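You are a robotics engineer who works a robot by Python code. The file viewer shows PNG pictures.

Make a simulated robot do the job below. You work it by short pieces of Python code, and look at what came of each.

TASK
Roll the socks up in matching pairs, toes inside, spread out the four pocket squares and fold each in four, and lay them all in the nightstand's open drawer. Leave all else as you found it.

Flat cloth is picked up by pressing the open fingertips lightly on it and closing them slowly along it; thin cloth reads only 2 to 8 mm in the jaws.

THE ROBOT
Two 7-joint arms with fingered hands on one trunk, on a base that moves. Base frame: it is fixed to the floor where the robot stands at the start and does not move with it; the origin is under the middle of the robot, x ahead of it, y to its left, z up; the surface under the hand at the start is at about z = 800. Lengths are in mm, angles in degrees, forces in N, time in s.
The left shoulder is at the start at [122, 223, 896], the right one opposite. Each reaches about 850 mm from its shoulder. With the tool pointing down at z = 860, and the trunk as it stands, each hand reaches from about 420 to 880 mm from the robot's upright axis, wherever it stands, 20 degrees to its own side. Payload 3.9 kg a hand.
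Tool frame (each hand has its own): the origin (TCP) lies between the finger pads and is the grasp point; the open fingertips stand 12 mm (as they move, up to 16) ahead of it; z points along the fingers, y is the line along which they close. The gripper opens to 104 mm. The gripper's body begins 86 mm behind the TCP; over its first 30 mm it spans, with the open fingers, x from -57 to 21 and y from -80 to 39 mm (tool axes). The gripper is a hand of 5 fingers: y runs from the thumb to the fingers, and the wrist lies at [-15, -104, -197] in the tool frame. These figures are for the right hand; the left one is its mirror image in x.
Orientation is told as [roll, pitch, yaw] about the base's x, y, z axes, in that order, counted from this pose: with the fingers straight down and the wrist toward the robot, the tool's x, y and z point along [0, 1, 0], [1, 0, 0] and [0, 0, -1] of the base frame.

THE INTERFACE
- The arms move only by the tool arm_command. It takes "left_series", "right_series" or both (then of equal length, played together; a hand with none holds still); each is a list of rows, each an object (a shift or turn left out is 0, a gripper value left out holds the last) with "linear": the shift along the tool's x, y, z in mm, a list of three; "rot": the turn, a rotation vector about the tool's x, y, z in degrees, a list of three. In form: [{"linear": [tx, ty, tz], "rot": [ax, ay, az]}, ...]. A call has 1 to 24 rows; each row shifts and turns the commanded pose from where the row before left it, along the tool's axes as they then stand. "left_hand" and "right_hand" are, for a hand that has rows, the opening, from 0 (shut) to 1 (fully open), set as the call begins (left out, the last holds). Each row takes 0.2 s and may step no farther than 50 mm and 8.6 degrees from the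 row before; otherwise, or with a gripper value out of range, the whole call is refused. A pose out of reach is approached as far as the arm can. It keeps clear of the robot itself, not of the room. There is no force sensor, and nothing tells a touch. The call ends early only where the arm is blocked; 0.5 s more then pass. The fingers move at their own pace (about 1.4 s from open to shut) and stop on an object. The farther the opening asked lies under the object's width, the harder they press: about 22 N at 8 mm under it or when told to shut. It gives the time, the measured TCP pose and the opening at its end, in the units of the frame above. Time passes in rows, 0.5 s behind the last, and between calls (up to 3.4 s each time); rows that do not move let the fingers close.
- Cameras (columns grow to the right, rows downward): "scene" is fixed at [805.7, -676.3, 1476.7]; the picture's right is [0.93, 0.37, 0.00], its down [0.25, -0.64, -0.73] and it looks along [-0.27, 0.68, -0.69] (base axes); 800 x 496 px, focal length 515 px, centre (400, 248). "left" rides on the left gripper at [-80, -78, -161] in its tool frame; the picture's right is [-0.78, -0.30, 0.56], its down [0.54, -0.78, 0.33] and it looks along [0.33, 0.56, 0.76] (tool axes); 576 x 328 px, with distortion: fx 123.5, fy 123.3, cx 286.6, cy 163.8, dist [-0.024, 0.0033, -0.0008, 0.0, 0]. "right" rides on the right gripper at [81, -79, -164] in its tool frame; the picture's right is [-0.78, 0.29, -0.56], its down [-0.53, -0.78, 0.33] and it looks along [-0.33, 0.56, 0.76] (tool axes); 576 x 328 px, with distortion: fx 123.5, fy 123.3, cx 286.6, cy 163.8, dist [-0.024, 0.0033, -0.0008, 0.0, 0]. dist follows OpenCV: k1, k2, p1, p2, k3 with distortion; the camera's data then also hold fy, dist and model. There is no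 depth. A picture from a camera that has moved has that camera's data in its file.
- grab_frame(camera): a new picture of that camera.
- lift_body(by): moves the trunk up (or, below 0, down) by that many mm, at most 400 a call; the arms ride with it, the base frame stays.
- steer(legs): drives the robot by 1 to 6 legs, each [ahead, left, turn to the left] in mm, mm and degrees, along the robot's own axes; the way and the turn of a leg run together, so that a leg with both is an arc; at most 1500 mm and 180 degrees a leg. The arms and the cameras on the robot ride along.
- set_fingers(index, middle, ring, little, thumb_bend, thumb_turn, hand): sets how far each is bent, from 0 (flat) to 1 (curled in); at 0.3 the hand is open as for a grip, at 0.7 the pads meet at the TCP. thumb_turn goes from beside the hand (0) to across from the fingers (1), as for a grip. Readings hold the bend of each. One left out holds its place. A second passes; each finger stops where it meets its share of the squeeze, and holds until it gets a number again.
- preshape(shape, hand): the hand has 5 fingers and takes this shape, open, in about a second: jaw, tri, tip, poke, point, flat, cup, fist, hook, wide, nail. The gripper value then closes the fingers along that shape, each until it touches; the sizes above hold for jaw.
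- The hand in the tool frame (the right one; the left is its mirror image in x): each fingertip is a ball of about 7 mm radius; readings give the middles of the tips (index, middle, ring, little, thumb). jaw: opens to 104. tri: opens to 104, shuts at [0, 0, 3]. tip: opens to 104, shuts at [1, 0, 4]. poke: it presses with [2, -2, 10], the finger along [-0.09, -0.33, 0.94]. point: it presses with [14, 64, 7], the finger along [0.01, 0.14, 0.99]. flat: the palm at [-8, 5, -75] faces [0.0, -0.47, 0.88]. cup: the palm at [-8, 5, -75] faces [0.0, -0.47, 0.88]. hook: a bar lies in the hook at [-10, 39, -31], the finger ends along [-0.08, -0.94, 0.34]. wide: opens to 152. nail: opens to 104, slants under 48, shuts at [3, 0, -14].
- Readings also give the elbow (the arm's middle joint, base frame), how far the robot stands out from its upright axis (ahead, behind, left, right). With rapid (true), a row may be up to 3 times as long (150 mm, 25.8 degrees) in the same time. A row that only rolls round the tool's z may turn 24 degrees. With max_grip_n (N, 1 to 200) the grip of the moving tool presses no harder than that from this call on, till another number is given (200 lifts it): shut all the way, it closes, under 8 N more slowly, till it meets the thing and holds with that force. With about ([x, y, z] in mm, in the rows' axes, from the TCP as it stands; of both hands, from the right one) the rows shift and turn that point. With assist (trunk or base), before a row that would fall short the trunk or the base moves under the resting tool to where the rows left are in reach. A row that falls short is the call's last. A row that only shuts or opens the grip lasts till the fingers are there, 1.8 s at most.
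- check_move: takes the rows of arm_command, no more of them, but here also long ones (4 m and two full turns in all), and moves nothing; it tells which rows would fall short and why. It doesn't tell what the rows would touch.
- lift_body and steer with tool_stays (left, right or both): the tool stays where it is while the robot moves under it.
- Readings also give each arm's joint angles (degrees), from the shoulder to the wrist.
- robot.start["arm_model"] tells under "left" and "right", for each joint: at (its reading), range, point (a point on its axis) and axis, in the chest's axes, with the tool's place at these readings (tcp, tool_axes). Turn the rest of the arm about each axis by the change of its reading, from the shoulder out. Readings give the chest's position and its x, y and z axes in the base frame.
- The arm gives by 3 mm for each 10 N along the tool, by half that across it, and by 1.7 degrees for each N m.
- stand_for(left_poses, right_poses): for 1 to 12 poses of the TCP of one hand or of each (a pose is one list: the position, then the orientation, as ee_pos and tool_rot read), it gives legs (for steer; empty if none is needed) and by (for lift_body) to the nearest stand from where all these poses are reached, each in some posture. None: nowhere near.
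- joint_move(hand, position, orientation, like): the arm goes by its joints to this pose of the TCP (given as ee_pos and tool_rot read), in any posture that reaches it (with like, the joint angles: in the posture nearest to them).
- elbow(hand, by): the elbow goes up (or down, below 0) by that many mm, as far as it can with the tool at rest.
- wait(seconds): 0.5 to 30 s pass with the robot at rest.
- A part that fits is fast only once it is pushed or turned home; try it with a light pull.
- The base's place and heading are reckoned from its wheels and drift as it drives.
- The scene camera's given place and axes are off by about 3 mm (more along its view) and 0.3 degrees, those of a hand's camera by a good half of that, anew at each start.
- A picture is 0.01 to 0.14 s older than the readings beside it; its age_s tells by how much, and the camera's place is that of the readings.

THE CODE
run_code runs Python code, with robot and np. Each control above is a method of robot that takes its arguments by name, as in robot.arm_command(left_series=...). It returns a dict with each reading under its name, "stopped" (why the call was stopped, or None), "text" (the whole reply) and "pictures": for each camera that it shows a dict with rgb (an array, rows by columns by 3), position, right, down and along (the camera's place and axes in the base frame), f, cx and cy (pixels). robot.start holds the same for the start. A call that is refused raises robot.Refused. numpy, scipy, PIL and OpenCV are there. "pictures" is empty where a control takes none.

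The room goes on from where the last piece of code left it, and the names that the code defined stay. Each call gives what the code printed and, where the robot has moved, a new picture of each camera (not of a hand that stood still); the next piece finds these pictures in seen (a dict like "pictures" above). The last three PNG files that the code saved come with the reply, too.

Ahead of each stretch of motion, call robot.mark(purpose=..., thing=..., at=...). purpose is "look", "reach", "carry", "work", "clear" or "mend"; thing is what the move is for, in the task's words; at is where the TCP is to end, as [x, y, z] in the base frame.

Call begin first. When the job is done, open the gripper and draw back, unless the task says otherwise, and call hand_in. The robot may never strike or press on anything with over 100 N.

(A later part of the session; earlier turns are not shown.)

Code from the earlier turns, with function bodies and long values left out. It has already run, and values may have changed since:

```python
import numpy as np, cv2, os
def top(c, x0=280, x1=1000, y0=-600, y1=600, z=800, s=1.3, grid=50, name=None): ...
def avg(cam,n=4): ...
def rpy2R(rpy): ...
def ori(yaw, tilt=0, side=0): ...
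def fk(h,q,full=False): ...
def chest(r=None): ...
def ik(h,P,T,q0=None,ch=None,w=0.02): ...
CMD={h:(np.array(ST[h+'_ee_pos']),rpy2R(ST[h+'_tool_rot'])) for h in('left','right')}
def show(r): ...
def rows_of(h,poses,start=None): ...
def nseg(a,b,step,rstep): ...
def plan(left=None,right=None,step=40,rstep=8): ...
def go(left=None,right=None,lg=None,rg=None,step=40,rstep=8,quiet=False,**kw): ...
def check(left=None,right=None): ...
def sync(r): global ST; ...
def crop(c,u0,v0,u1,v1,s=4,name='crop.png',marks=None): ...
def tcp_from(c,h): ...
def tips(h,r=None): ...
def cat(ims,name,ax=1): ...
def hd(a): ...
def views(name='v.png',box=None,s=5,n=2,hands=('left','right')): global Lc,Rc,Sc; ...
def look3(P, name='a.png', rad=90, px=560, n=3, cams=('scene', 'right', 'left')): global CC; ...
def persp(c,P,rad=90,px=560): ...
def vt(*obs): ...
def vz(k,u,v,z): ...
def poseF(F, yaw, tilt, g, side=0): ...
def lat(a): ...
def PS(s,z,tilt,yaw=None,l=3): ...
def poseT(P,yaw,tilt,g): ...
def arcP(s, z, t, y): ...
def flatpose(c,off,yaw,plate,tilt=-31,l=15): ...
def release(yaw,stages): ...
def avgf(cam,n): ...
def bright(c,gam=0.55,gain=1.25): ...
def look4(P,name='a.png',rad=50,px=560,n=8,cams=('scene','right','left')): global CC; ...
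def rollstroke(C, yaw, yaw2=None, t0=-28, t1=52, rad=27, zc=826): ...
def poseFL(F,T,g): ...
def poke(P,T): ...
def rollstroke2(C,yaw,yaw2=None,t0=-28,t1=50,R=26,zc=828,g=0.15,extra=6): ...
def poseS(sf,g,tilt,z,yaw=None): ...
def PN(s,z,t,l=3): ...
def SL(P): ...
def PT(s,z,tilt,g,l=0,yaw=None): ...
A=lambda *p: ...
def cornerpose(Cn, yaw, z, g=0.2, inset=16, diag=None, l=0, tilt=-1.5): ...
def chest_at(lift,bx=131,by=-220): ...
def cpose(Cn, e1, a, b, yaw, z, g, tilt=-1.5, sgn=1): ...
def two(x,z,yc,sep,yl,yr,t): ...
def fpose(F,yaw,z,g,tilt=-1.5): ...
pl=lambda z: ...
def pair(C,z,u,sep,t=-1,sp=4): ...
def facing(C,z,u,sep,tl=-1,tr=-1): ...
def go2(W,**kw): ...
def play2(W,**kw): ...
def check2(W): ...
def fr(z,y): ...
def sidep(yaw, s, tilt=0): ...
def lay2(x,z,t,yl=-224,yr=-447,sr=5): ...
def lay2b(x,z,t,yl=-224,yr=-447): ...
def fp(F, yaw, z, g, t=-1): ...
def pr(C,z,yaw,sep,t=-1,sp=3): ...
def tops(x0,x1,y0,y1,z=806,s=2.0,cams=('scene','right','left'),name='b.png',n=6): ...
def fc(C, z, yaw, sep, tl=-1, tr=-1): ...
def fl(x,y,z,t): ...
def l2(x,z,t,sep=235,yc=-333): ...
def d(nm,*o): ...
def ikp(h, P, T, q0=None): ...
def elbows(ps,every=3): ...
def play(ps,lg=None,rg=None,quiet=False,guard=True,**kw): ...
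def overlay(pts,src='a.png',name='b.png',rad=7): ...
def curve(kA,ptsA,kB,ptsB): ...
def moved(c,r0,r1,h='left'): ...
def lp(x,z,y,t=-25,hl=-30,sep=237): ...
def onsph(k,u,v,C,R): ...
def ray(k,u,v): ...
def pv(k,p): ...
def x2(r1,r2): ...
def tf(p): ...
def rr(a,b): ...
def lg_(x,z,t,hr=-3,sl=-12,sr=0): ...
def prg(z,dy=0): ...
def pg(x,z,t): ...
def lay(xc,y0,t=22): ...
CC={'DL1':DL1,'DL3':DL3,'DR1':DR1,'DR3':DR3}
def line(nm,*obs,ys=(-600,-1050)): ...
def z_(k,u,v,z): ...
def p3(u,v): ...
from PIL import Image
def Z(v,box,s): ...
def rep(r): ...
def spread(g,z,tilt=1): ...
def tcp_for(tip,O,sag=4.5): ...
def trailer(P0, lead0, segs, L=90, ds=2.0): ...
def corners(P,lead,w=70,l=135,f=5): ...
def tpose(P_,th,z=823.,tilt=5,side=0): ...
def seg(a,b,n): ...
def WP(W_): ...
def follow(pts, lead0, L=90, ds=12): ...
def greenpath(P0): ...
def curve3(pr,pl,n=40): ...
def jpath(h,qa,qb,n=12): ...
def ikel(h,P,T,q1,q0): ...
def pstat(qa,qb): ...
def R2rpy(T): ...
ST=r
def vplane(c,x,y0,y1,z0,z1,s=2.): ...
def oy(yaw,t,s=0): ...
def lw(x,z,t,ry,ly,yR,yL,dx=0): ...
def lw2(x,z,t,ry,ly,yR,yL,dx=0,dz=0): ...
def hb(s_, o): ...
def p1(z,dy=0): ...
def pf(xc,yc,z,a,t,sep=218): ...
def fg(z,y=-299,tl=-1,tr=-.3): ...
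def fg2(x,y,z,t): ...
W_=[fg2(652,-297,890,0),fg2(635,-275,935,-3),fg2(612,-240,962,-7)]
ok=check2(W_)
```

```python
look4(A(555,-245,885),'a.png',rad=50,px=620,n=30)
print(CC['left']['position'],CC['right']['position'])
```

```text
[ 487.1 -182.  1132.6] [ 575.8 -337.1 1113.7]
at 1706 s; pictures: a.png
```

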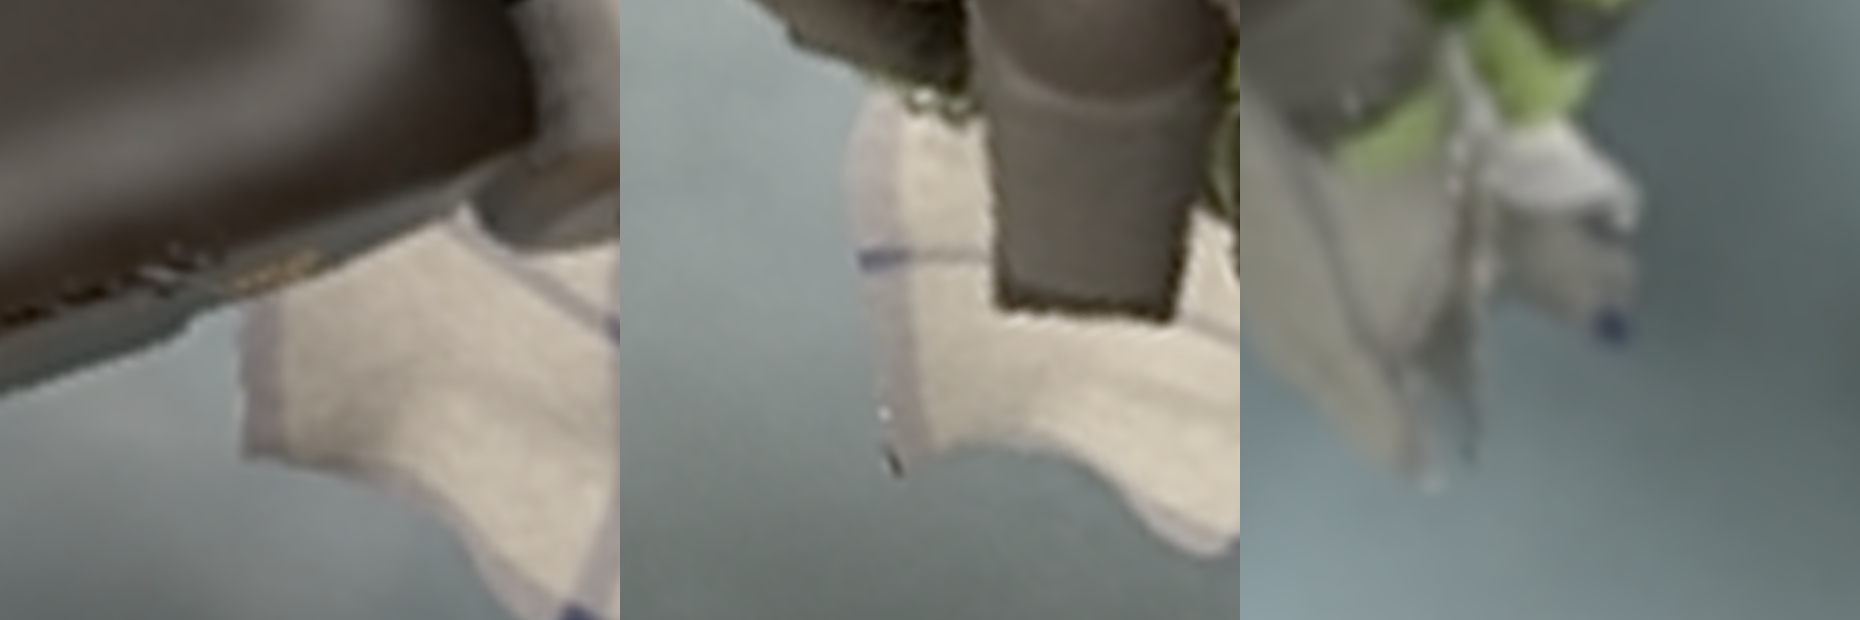

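```python
xc,y0=592,-188
Wlay=[fg2(xc,y0,958,-27),fg2(xc,y0-8,925,-30),fg2(xc,y0-35,898,-32),fg2(xc,y0-92,882,-28),fg2(xc,y0-143,846,-22),fg2(xc,y0-180,827,-17)]
ok=check2(Wlay);print(elbows(plan([w[0] for w in Wlay],[w[1] for w in Wlay])))
if ok:
    robot.mark(purpose='work',thing='second fold of the grey pocket square',at=Wlay[-1][1][0].round().tolist())
    go2(Wlay[:1],step=14,rstep=5,max_grip_n=7)
    for i in range(2): look4(A(540,y0,885),'a.png',rad=55,px=620,n=16)
    print(CC['left']['position'],CC['right']['position'])
```

```text
every row is in reach
left fingertips at the last pose, as now bent (base frame): [[540.0, -371.0, 822.0], [558.0, -370.0, 823.0], [574.0, -370.0, 826.0], [589.0, -375.0, 838.0], [547.0, -356.0, 827.0]]
right fingertips at the last pose, as now bent (base frame): [[629.0, -361.0, 823.0], [647.0, -363.0, 824.0], [664.0, -367.0, 827.0], [679.0, -368.0, 839.0], [636.0, -376.0, 821.0]]
{'left': array([[ 469.,  114., 1138.],
       [ 475.,   87., 1166.],
       [ 496.,   15., 1129.],
       [ 498.,  -20., 1069.],
       [ 495.,  -29., 1053.]]), 'right': array([[ 468., -582., 1049.],
       [ 437., -571.,  948.],
       [ 402., -610.,  925.],
       [ 386., -645.,  938.],
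       [ 384., -655.,  946.]])}
t 1707.1 stopped None
left [546.3, -188.8, 958.6] [-0.4, 26.5, -90.1] w 0.0 err [-0.2  0.2  0.6] bend [0.7, 0.71, 0.71, 0.72, 0.69, 1.0] q [105, 26, -86, 102, 102, -86, -13]
right [636.8, -187.4, 959.5] [0.3, -27.4, 89.7] w 0.0 err [-0.7 -2.4 -2.2] bend [0.68, 0.71, 0.72, 0.72, 0.69, 1.0] q [89, 28, -82, 85, 130, -45, -53]
[ 468.2 -192.1 1138.5] [ 556.1 -331.3 1067.9]
at 1709 s; pictures: scene, right, left, a.png
```

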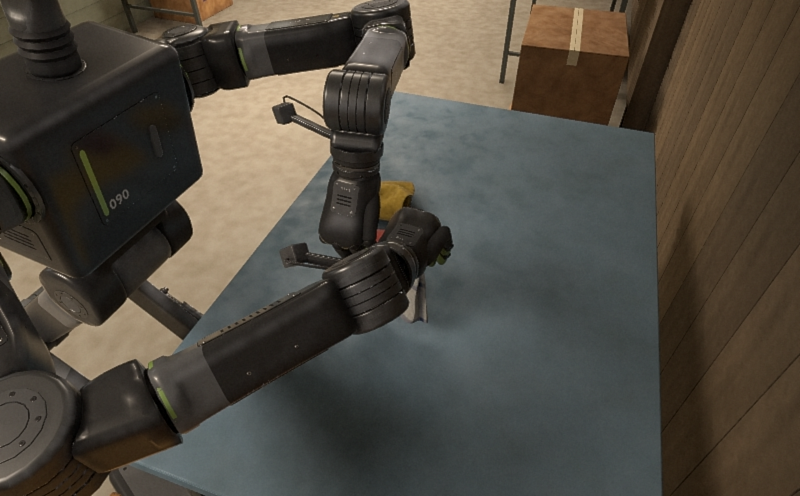

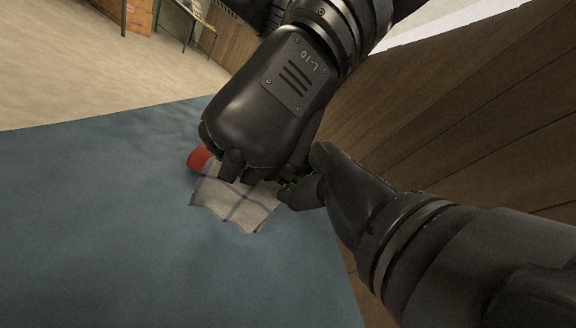

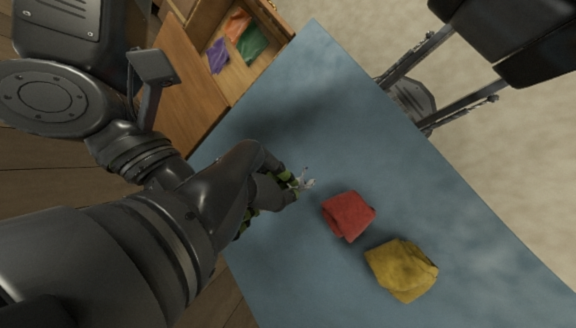

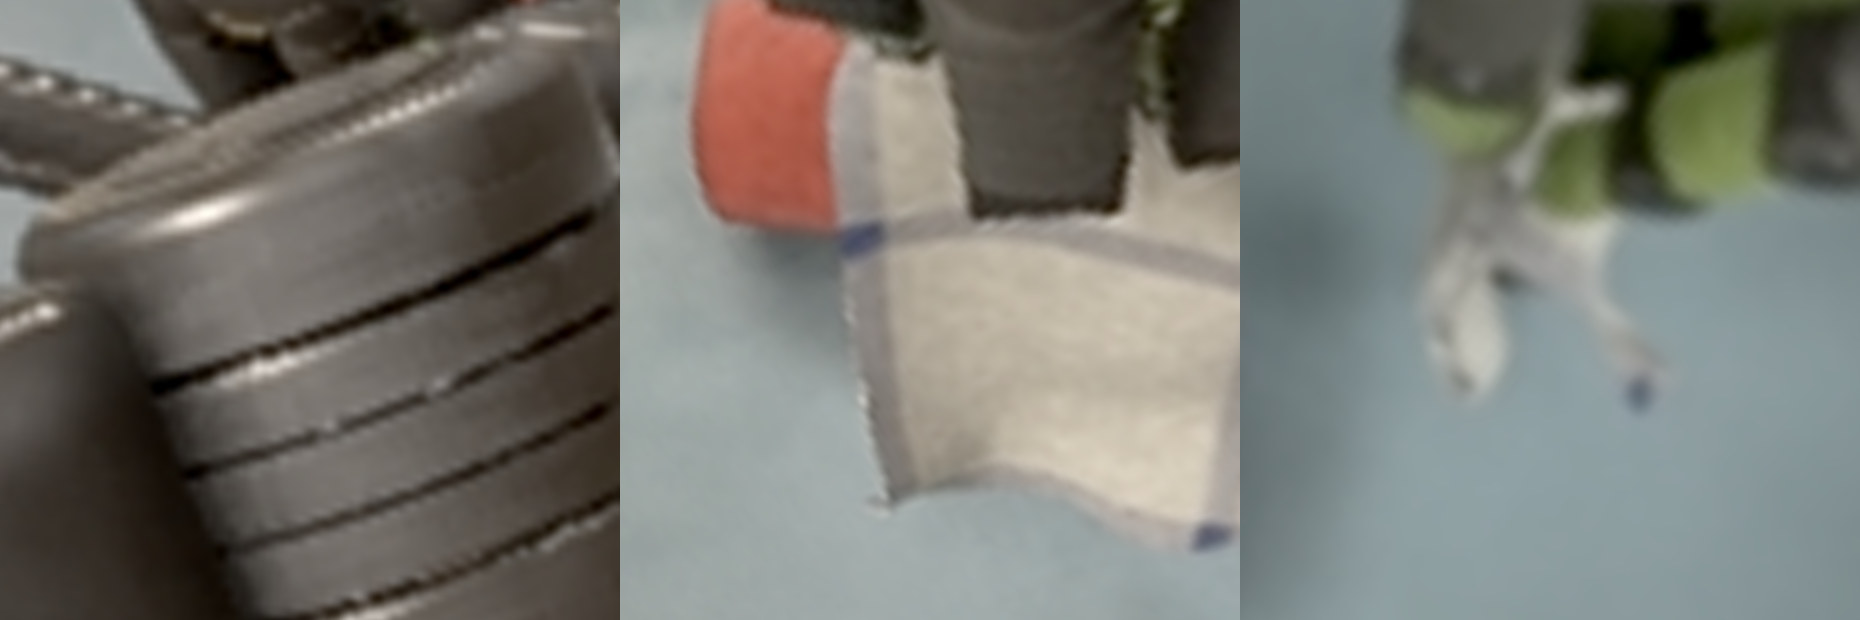

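```python
Lb=CC['left']
Lc0,Rc0=CMD['left'],CMD['right']
offs=[(0,-25,22),(0,-80,0),(0,-15,30),(0,-80,0),(0,-15,30),(0,-45,0),(0,-25,0),(0,-8,0),(0,0,0)]
W_=[((Lc0[0]+A(*o),Lc0[1]),(Rc0[0]+A(*o),Rc0[1])) for o in offs]
if check2(W_):
    robot.mark(purpose='mend',thing='dog-eared inner corner of the grey pocket square',at=W_[-1][1][0].round().tolist())
    play2(W_,guard=False,rapid=True,max_grip_n=7)
    print(ST['left_elbow'],ST['right_elbow'])
    for i in range(3): look4(A(540,y0,885),'a.png',rad=55,px=620,n=16)
    look4(A(592,y0,900),'b.png',rad=100,px=620,n=8)
```

```text
every row is in reach
left fingertips at the last pose, as now bent (base frame): [[540.0, -190.0, 953.0], [558.0, -189.0, 954.0], [574.0, -190.0, 957.0], [589.0, -197.0, 968.0], [547.0, -176.0, 960.0]]
right fingertips at the last pose, as now bent (base frame): [[629.0, -182.0, 957.0], [647.0, -184.0, 957.0], [664.0, -188.0, 959.0], [679.0, -192.0, 971.0], [635.0, -196.0, 951.0]]
t 1711.2 stopped None
left [546.2, -189.4, 957.9] [-0.4, 26.6, -90.2] w 0.0 err [-0.3 -0.4 -0.1] bend [0.7, 0.71, 0.71, 0.72, 0.69, 1.0] q [104, 26, -86, 102, 102, -86, -13]
right [636.3, -188.1, 958.9] [0.3, -27.3, 89.7] w 0.0 err [-1.2 -3.1 -2.8] bend [0.68, 0.71, 0.72, 0.72, 0.69, 1.0] q [89, 28, -82, 85, 130, -45, -53]
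[472.0, 104.0, 1146.0] [461.0, -608.0, 1067.0]
at 1715 s; pictures: scene, a.png, b.png
```

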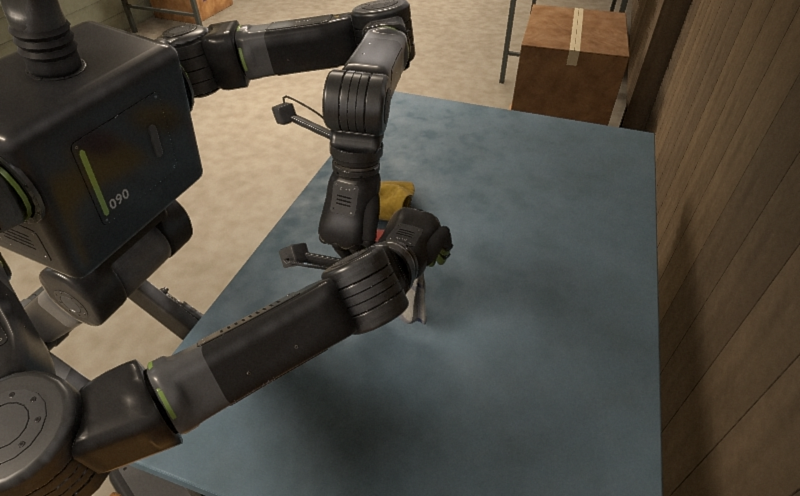

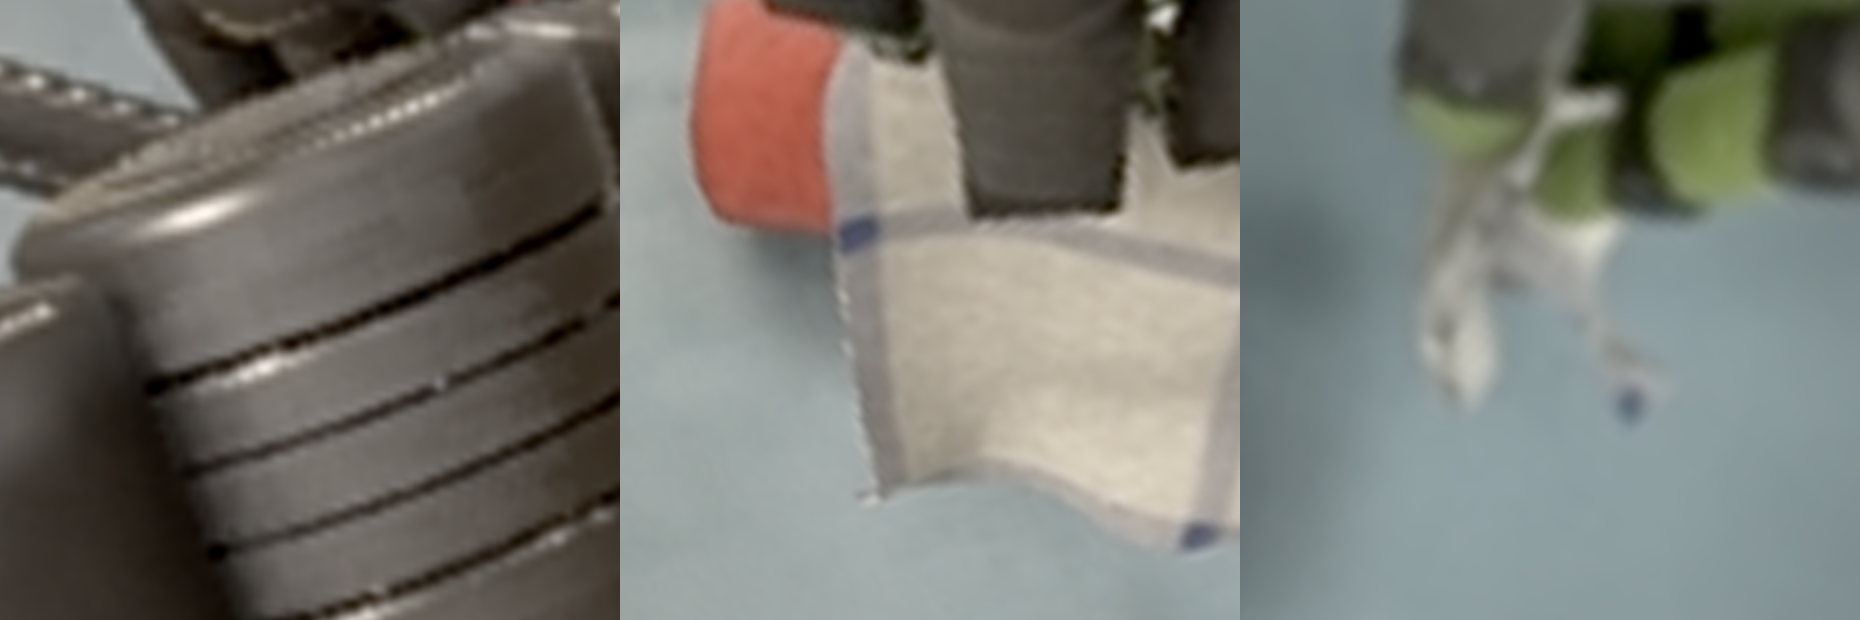

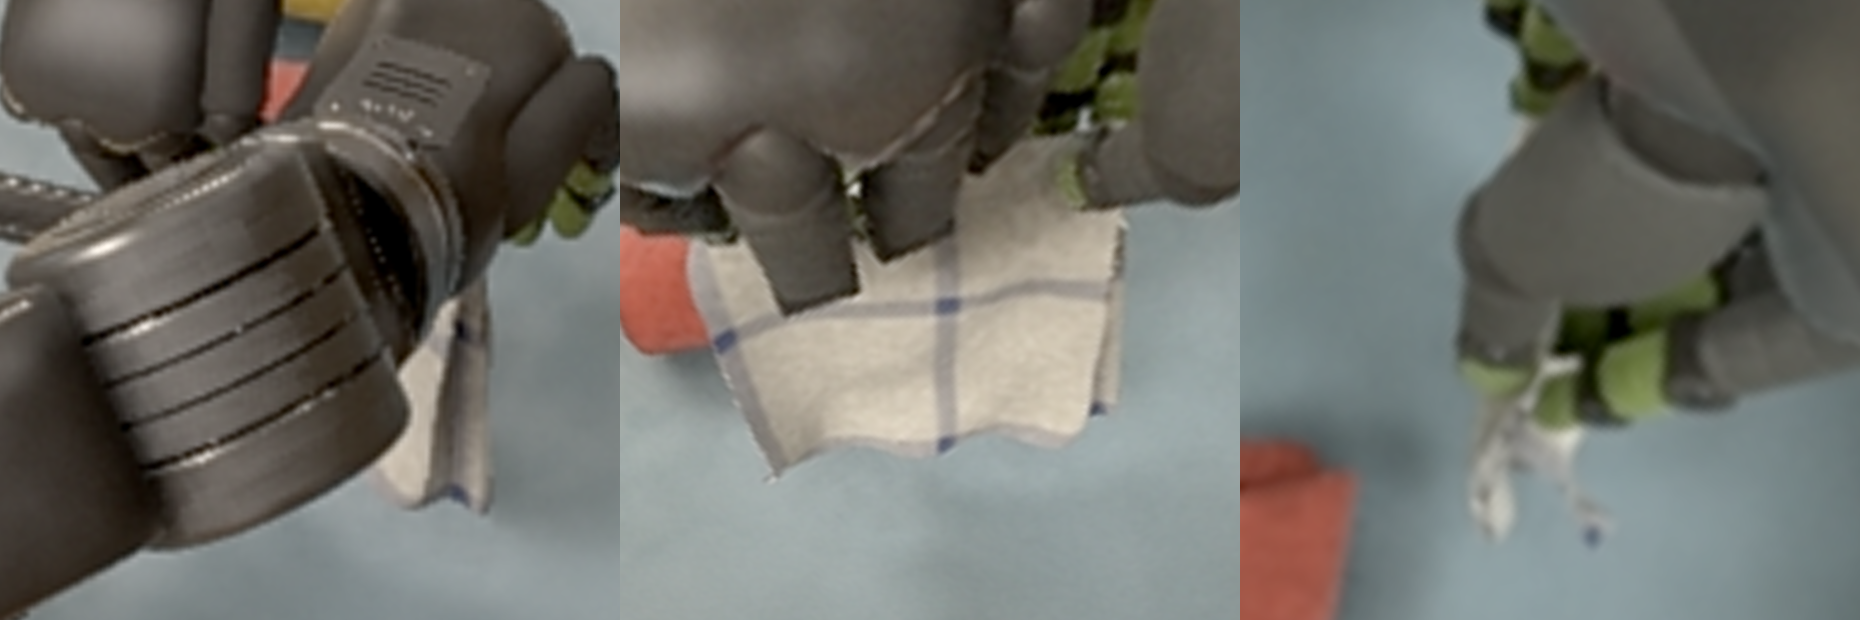

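```python
offs=[(0,0,135),(0,0,0),(0,0,135),(0,0,0),(0,0,0)]
W_=[((Lc0[0]+A(*o),Lc0[1]),(Rc0[0]+A(*o),Rc0[1])) for o in offs]
if check2(W_):
    robot.mark(purpose='mend',thing='dog-eared inner corner of the grey pocket square',at=W_[-1][1][0].round().tolist())
    play2(W_,guard=False,rapid=True,max_grip_n=7)
    print(ST['left_elbow'],ST['right_elbow'])
    for i in range(3): look4(A(540,y0,885),'a.png',rad=55,px=620,n=16)
    look4(A(592,y0,900),'b.png',rad=100,px=620,n=8)
```

```text
every row is in reach
left fingertips at the last pose, as now bent (base frame): [[540.0, -190.0, 953.0], [558.0, -189.0, 954.0], [574.0, -190.0, 957.0], [589.0, -197.0, 968.0], [547.0, -176.0, 960.0]]
right fingertips at the last pose, as now bent (base frame): [[629.0, -182.0, 957.0], [647.0, -184.0, 957.0], [664.0, -189.0, 959.0], [679.0, -192.0, 971.0], [635.0, -196.0, 951.0]]
t 1716.1 stopped None
left [544.7, -188.9, 960.5] [-0.1, 26.6, -89.9] w 0.0 err [-1.8  0.1  2.5] bend [0.7, 0.71, 0.71, 0.72, 0.69, 1.0] q [105, 26, -86, 102, 102, -86, -13]
right [634.7, -188.1, 960.2] [0.1, -27.4, 89.8] w 0.0 err [-2.8 -3.1 -1.5] bend [0.68, 0.71, 0.72, 0.72, 0.69, 1.0] q [89, 29, -82, 85, 130, -45, -53]
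[472.0, 105.0, 1149.0] [460.0, -608.0, 1068.0]
at 1718 s; pictures: scene, a.png, b.png
```

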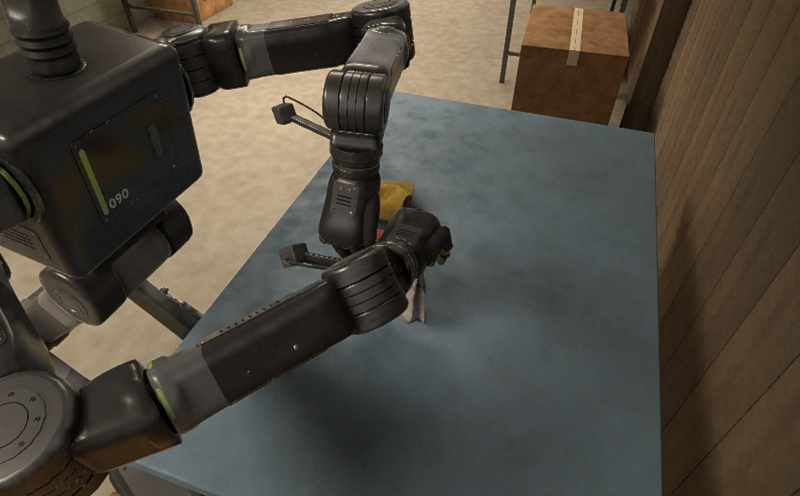

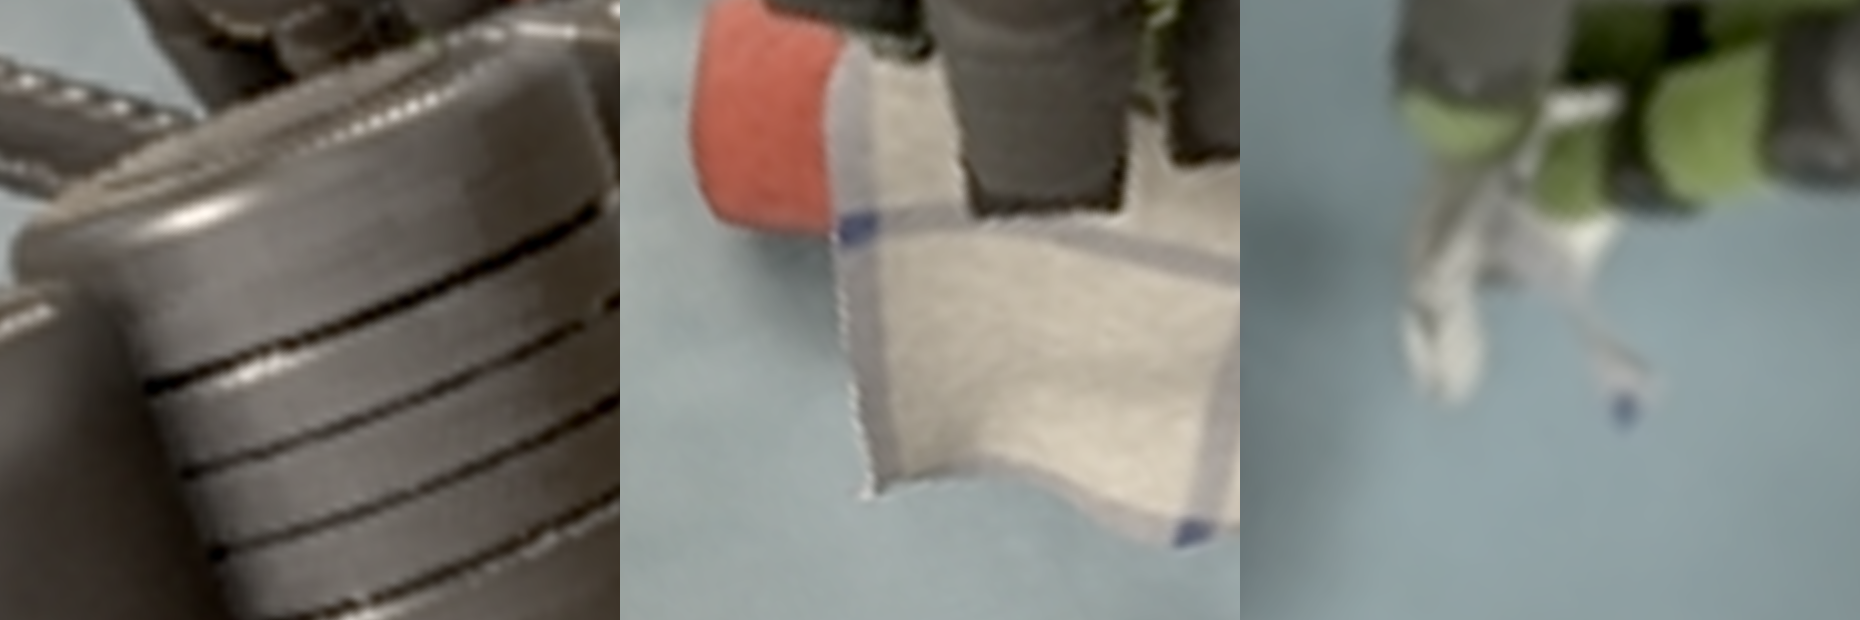

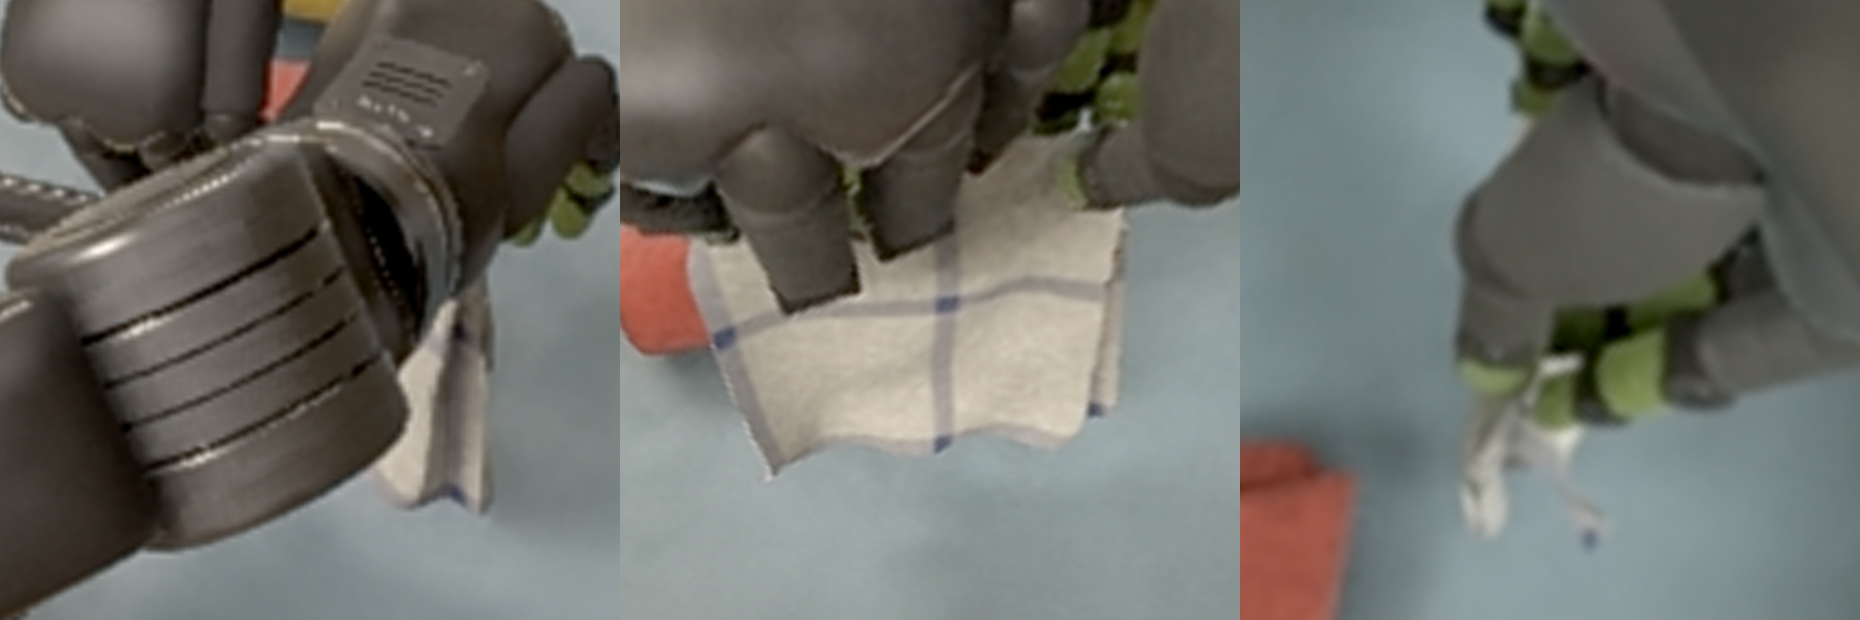

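```python
print('mark',vt(('scene',455,492),('right',1097,410)),'L1c',vt(('right',770,478),('left',1590,540)))
c_=CC['left']['virt']
for uv in [(1490,535),(1470,530),(1590,540)]:
    print(uv,vz('left',*uv,855))
look4(A(655,-185,880),'a.png',rad=60,px=800,n=12,cams=('scene',))
for x_,y_,z_,t_ in [(560,-515,930,15),(560,-540,880,25),(560,-575,855,30),(540,-575,855,35),(560,-575,855,10)]:
    w=fg2(x_,y_,z_,t_); print((x_,y_,z_,t_),ikp('left',*w[0]),ikp('right',*w[1]))
W_=[fg2(575,-350,950,-5),fg2(560,-515,935,15),fg2(560,-540,880,25),fg2(560,-575,855,30)]
check2(W_)
```

```text
mark (array([ 650.4, -207.6,  854. ]), [2.9, 2.9]) L1c (array([ 530.4, -204. ,  846.1]), [0.6, 0.6])
(1490, 535) [ 529.6 -169.7  855. ]
(1470, 530) [ 531.1 -162.9  855. ]
(1590, 540) [ 529.  -203.3  855. ]
(560, -515, 930, 15) (array([ 91.,  -3., -86.,  83.,  88., -41.,  -4.]), 0.0, 0.0, array([ 494.,  -62., 1076.])) (array([103.,  55., -92.,  92., 112., -81., -55.]), 0.0, 0.0, array([ 366., -724., 1128.]))
(560, -540, 880, 25) (array([ 79.,  -4., -87.,  81.,  83., -30., -11.]), 0.0, 0.0, array([ 482.,  -62., 1010.])) (array([101.,  54., -96.,  93., 102., -80., -53.]), 0.0, 0.0, array([ 371., -720., 1118.]))
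(560, -575, 855, 30) (array([ 75.,  -8., -88.,  73.,  88., -23., -21.]), 0.0, 0.0, array([469., -89., 986.])) (array([ 99.,  55., -97.,  92.,  97., -81., -55.]), 0.0, 0.0, array([ 365., -725., 1109.]))
(540, -575, 855, 35) (array([ 71.,  -6., -88.,  78.,  82., -18., -18.]), 0.0, 0.0, array([463., -77., 965.])) (array([ 100.,   56., -100.,   98.,   93.,  -82.,  -49.]), 0.0, 0.0, array([ 362., -728., 1114.]))
(560, -575, 855, 10) (array([ 84., -18., -89.,  64.,  87., -42., -12.]), 0.0, 0.0, array([ 469., -141., 1040.])) (array([ 88.,  61., -84.,  86., 112., -78., -69.]), 0.0, 0.0, array([ 336., -745., 1080.]))
every row is in reach
left fingertips at the last pose, as now bent (base frame): [[509.0, -581.0, 853.0], [526.0, -580.0, 853.0], [543.0, -578.0, 855.0], [558.0, -572.0, 867.0], [515.0, -567.0, 845.0]]
right fingertips at the last pose, as now bent (base frame): [[598.0, -573.0, 847.0], [615.0, -574.0, 848.0], [632.0, -575.0, 854.0], [647.0, -567.0, 863.0], [603.0, -584.0, 856.0]]
at 1718 s; pictures: scene, a.png
```

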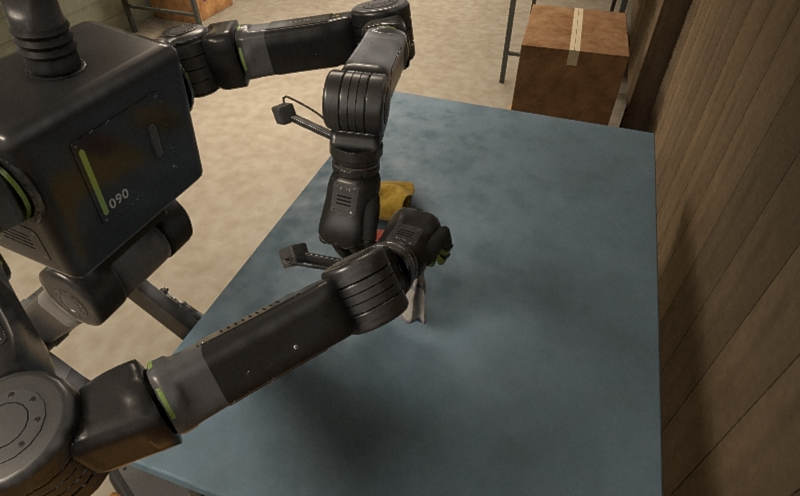

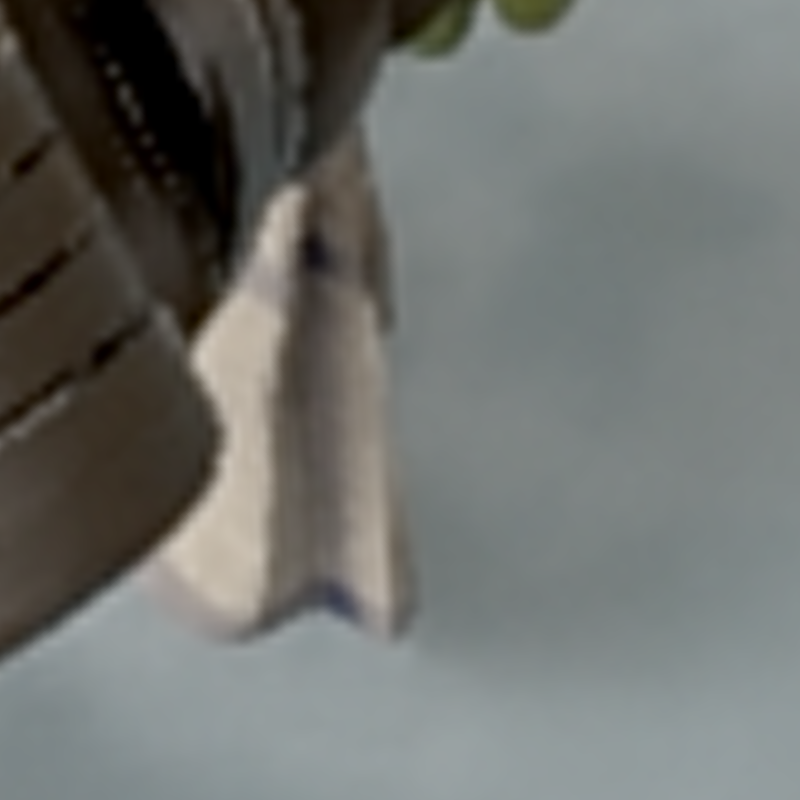

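```python
print(vz('scene',392,330,855))
W_=[fg2(588,-240,955,-20),fg2(572,-440,945,0),fg2(565,-500,935,7),fg2(563,-517,925,10)]
if check2(W_):
    robot.mark(purpose='mend',thing='dog-eared inner corner of the grey pocket square',at=W_[-1][1][0].round().tolist())
    go2(W_,step=[20,35,22,9],max_grip_n=7)
    print(ST['left_elbow'],ST['right_elbow'])
    for i in range(2): look4(A(545,-517,835),'a.png',rad=85,px=800,n=12,cams=('right','left'))
    a=top(CC['left'],380,760,-680,-380,z=802,s=2.4,grid=20);b=top(CC['right'],380,760,-680,-380,z=802,s=2.4,grid=20);cat([a,b],'b.png')
```

```text
[ 643.2 -150.8  855. ]
every row is in reach
left fingertips at the last pose, as now bent (base frame): [[512.0, -522.0, 922.0], [529.0, -521.0, 922.0], [546.0, -520.0, 924.0], [561.0, -518.0, 937.0], [519.0, -506.0, 919.0]]
right fingertips at the last pose, as now bent (base frame): [[601.0, -514.0, 918.0], [618.0, -515.0, 919.0], [635.0, -518.0, 924.0], [650.0, -513.0, 935.0], [606.0, -527.0, 922.0]]
t 1721.6 stopped None
left [517.6, -519.1, 924.8] [-0.3, -10.2, -89.9] w 0.0 err [ 0.1 -1.1 -0.2] bend [0.7, 0.71, 0.71, 0.72, 0.69, 1.0] q [93, -6, -86, 80, 90, -46, -4]
right [606.9, -517.0, 923.2] [0.2, 9.2, 89.9] w 0.0 err [-1.6 -3.  -5.5] bend [0.68, 0.71, 0.72, 0.72, 0.69, 1.0] q [102, 58, -92, 91, 116, -78, -59]
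[494.0, -79.0, 1085.0] [356.0, -733.0, 1120.0]
at 1722 s; pictures: scene, right, left, a.png, b.png
```

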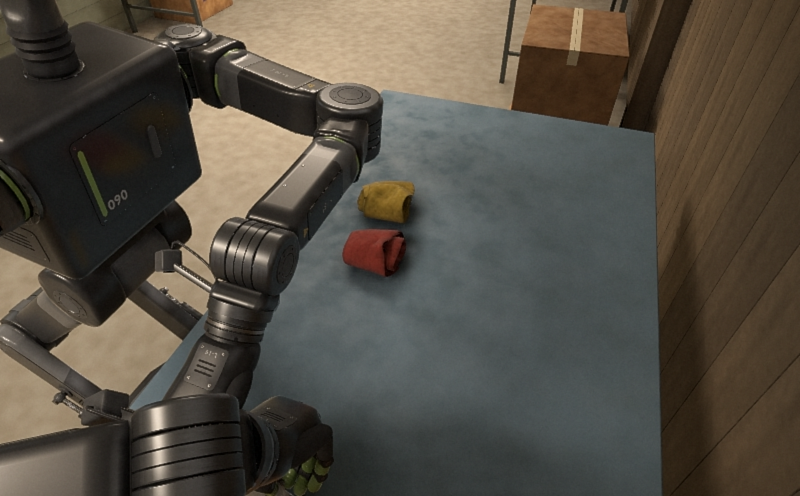

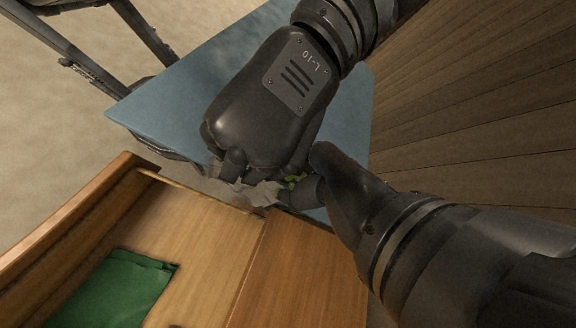

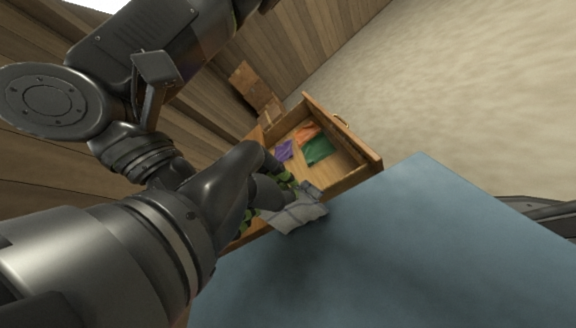

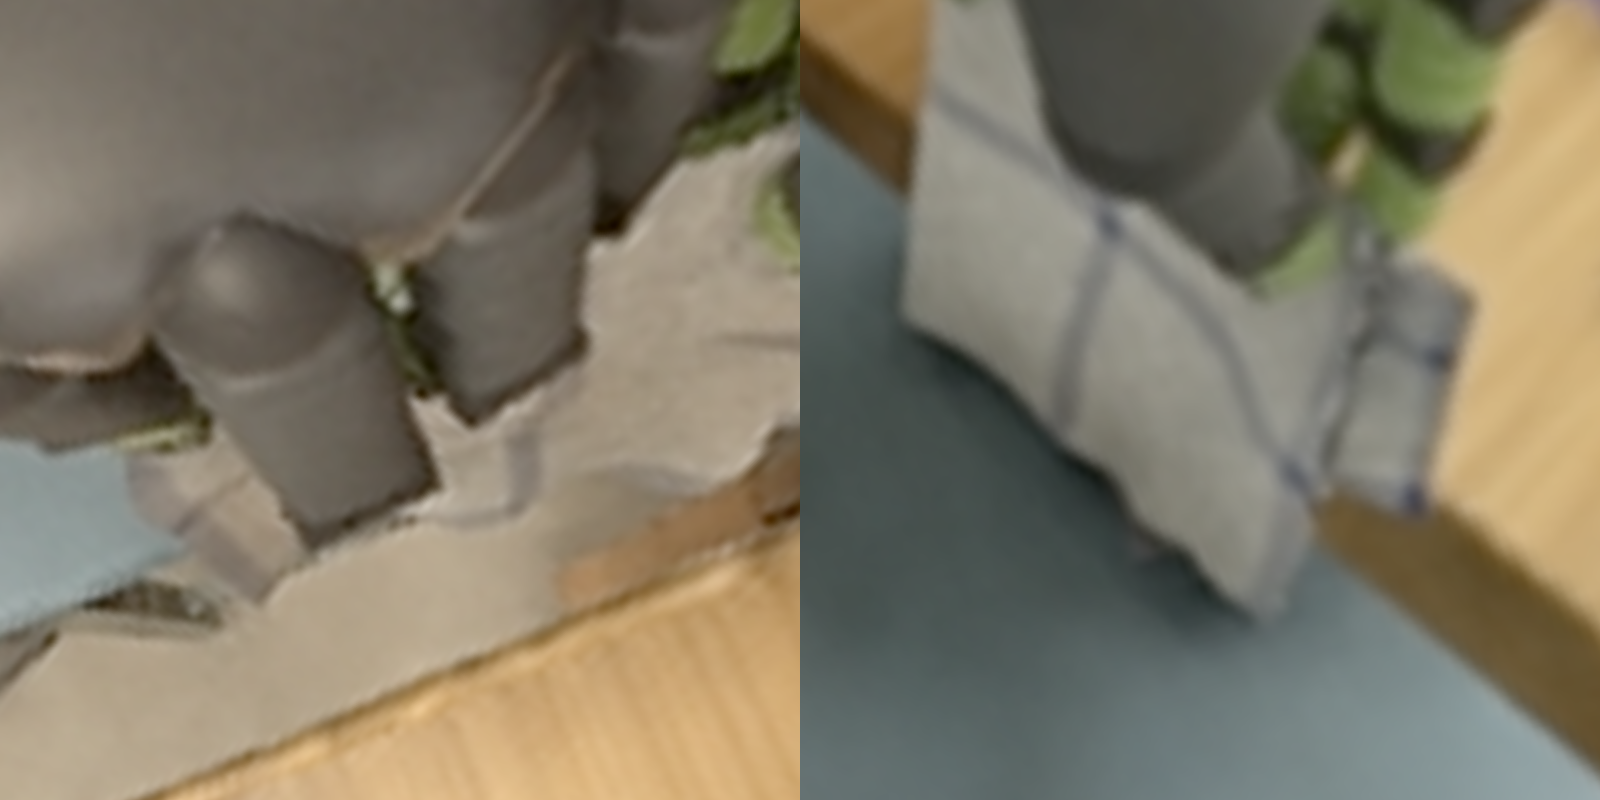

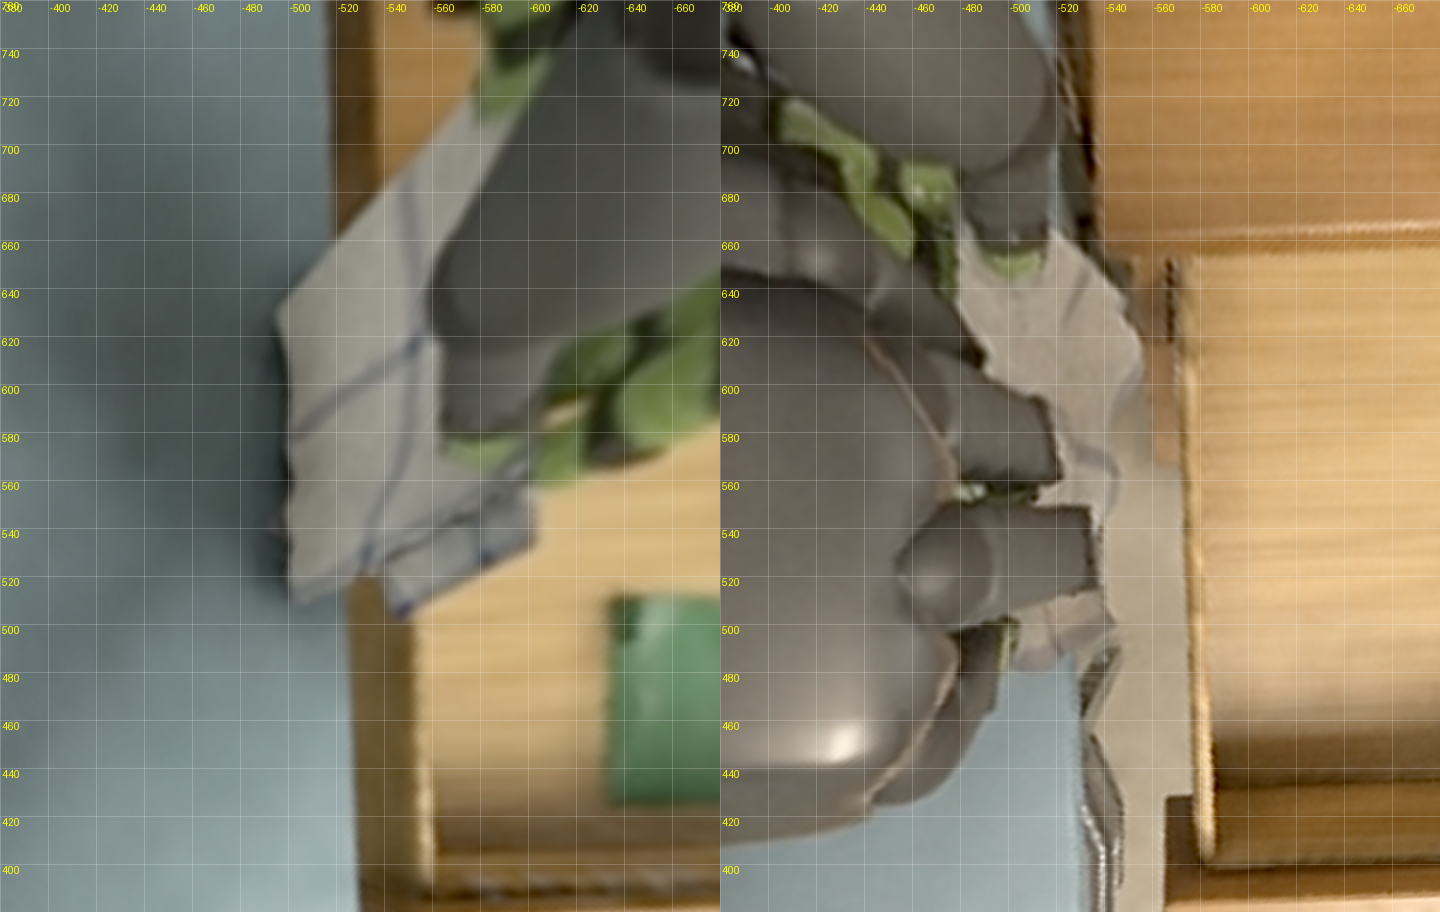

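```python
cl_=bright(avgf('left',40))
im=persp(cl_,A(530,-497,812),36,900); a=np.array(im).astype(float); a=np.clip((a-30)*1.7,0,255).astype(np.uint8)
im2=persp(cl_,A(520,-520,840),60,900); b=np.clip((np.array(im2).astype(float)-50)*1.9,0,255).astype(np.uint8)
Image.fromarray(np.hstack([a,b])).save('a.png'); print(cl_['position'])
```

```text
[ 438.1 -413.5 1071.4]
at 1722 s; pictures: a.png
```

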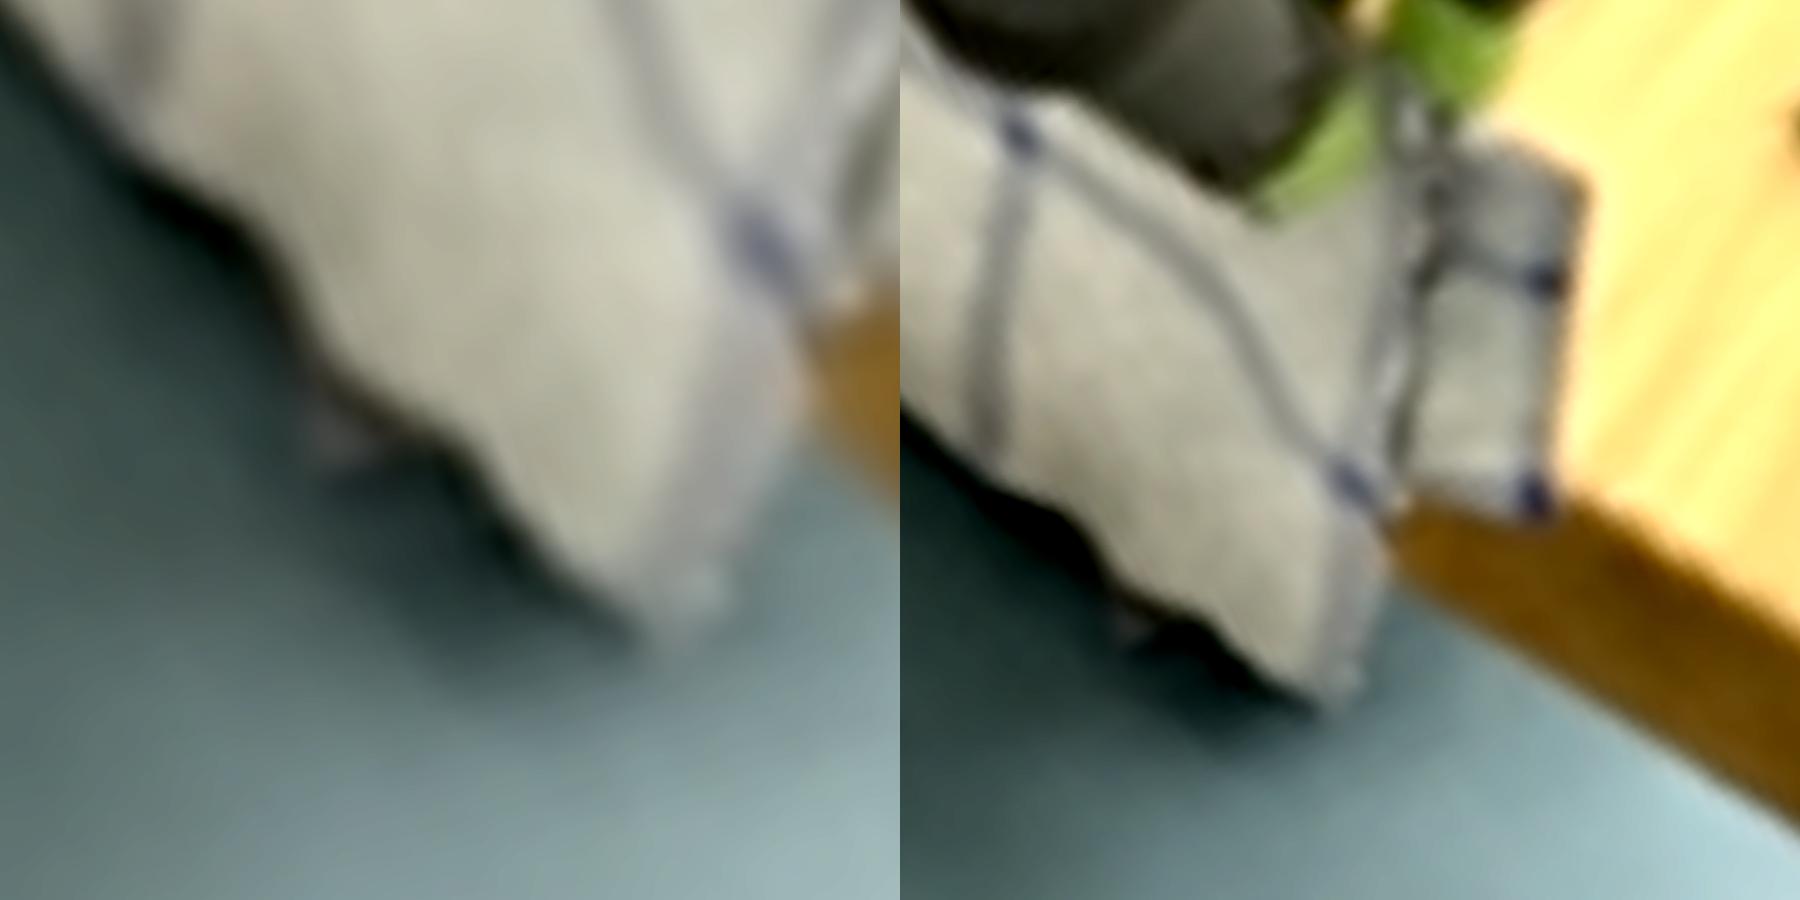

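```python
xc,y0=581,-268
Wlay=[fg2(570,-470,945,2),fg2(xc,y0-15,950,-24),fg2(xc,y0,940,-27),fg2(xc,y0-10,922,-29),fg2(xc,y0-38,900,-30),fg2(xc,y0-95,884,-26),fg2(xc,y0-146,847,-20),fg2(xc,y0-184,827,-14)]
ok=check2(Wlay);print(elbows(plan([w[0] for w in Wlay],[w[1] for w in Wlay])))
if ok:
    robot.mark(purpose='work',thing='second fold of the grey pocket square',at=Wlay[-1][1][0].round().tolist())
    go2(Wlay[:3],step=[22,28,8],max_grip_n=7)
    for i in range(2): look4(A(540,y0,865),'a.png',rad=60,px=620,n=12)
```

```text
every row is in reach
left fingertips at the last pose, as now bent (base frame): [[529.0, -455.0, 823.0], [547.0, -454.0, 823.0], [563.0, -454.0, 826.0], [578.0, -458.0, 838.0], [536.0, -440.0, 826.0]]
right fingertips at the last pose, as now bent (base frame): [[618.0, -446.0, 822.0], [635.0, -447.0, 823.0], [652.0, -452.0, 826.0], [667.0, -452.0, 838.0], [623.0, -461.0, 820.0]]
{'left': array([[ 496.,  -68., 1103.],
       [ 498.,  -22., 1129.],
       [ 488.,   30., 1170.],
       [ 496.,  -16., 1148.],
       [ 495.,  -71., 1098.],
       [ 485., -102., 1052.]]), 'right': array([[ 368., -726., 1105.],
       [ 397., -695., 1051.],
       [ 423., -632.,  979.],
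       [ 390., -631.,  925.],
       [ 369., -672.,  942.],
       [ 357., -698.,  966.]])}
t 1725.1 stopped None
left [535.6, -269.7, 940.3] [-0.5, 26.7, -90.2] w 0.0 err [ 0.1 -0.7  0.3] bend [0.7, 0.71, 0.71, 0.72, 0.69, 1.0] q [106, 13, -91, 95, 101, -80, -8]
right [625.3, -268.2, 940.5] [0.5, -27.3, 89.7] w 0.0 err [-1.2 -3.2 -3.2] bend [0.68, 0.71, 0.72, 0.72, 0.69, 1.0] q [86, 40, -81, 90, 134, -49, -61]
at 1726 s; pictures: scene, right, left, a.png
```

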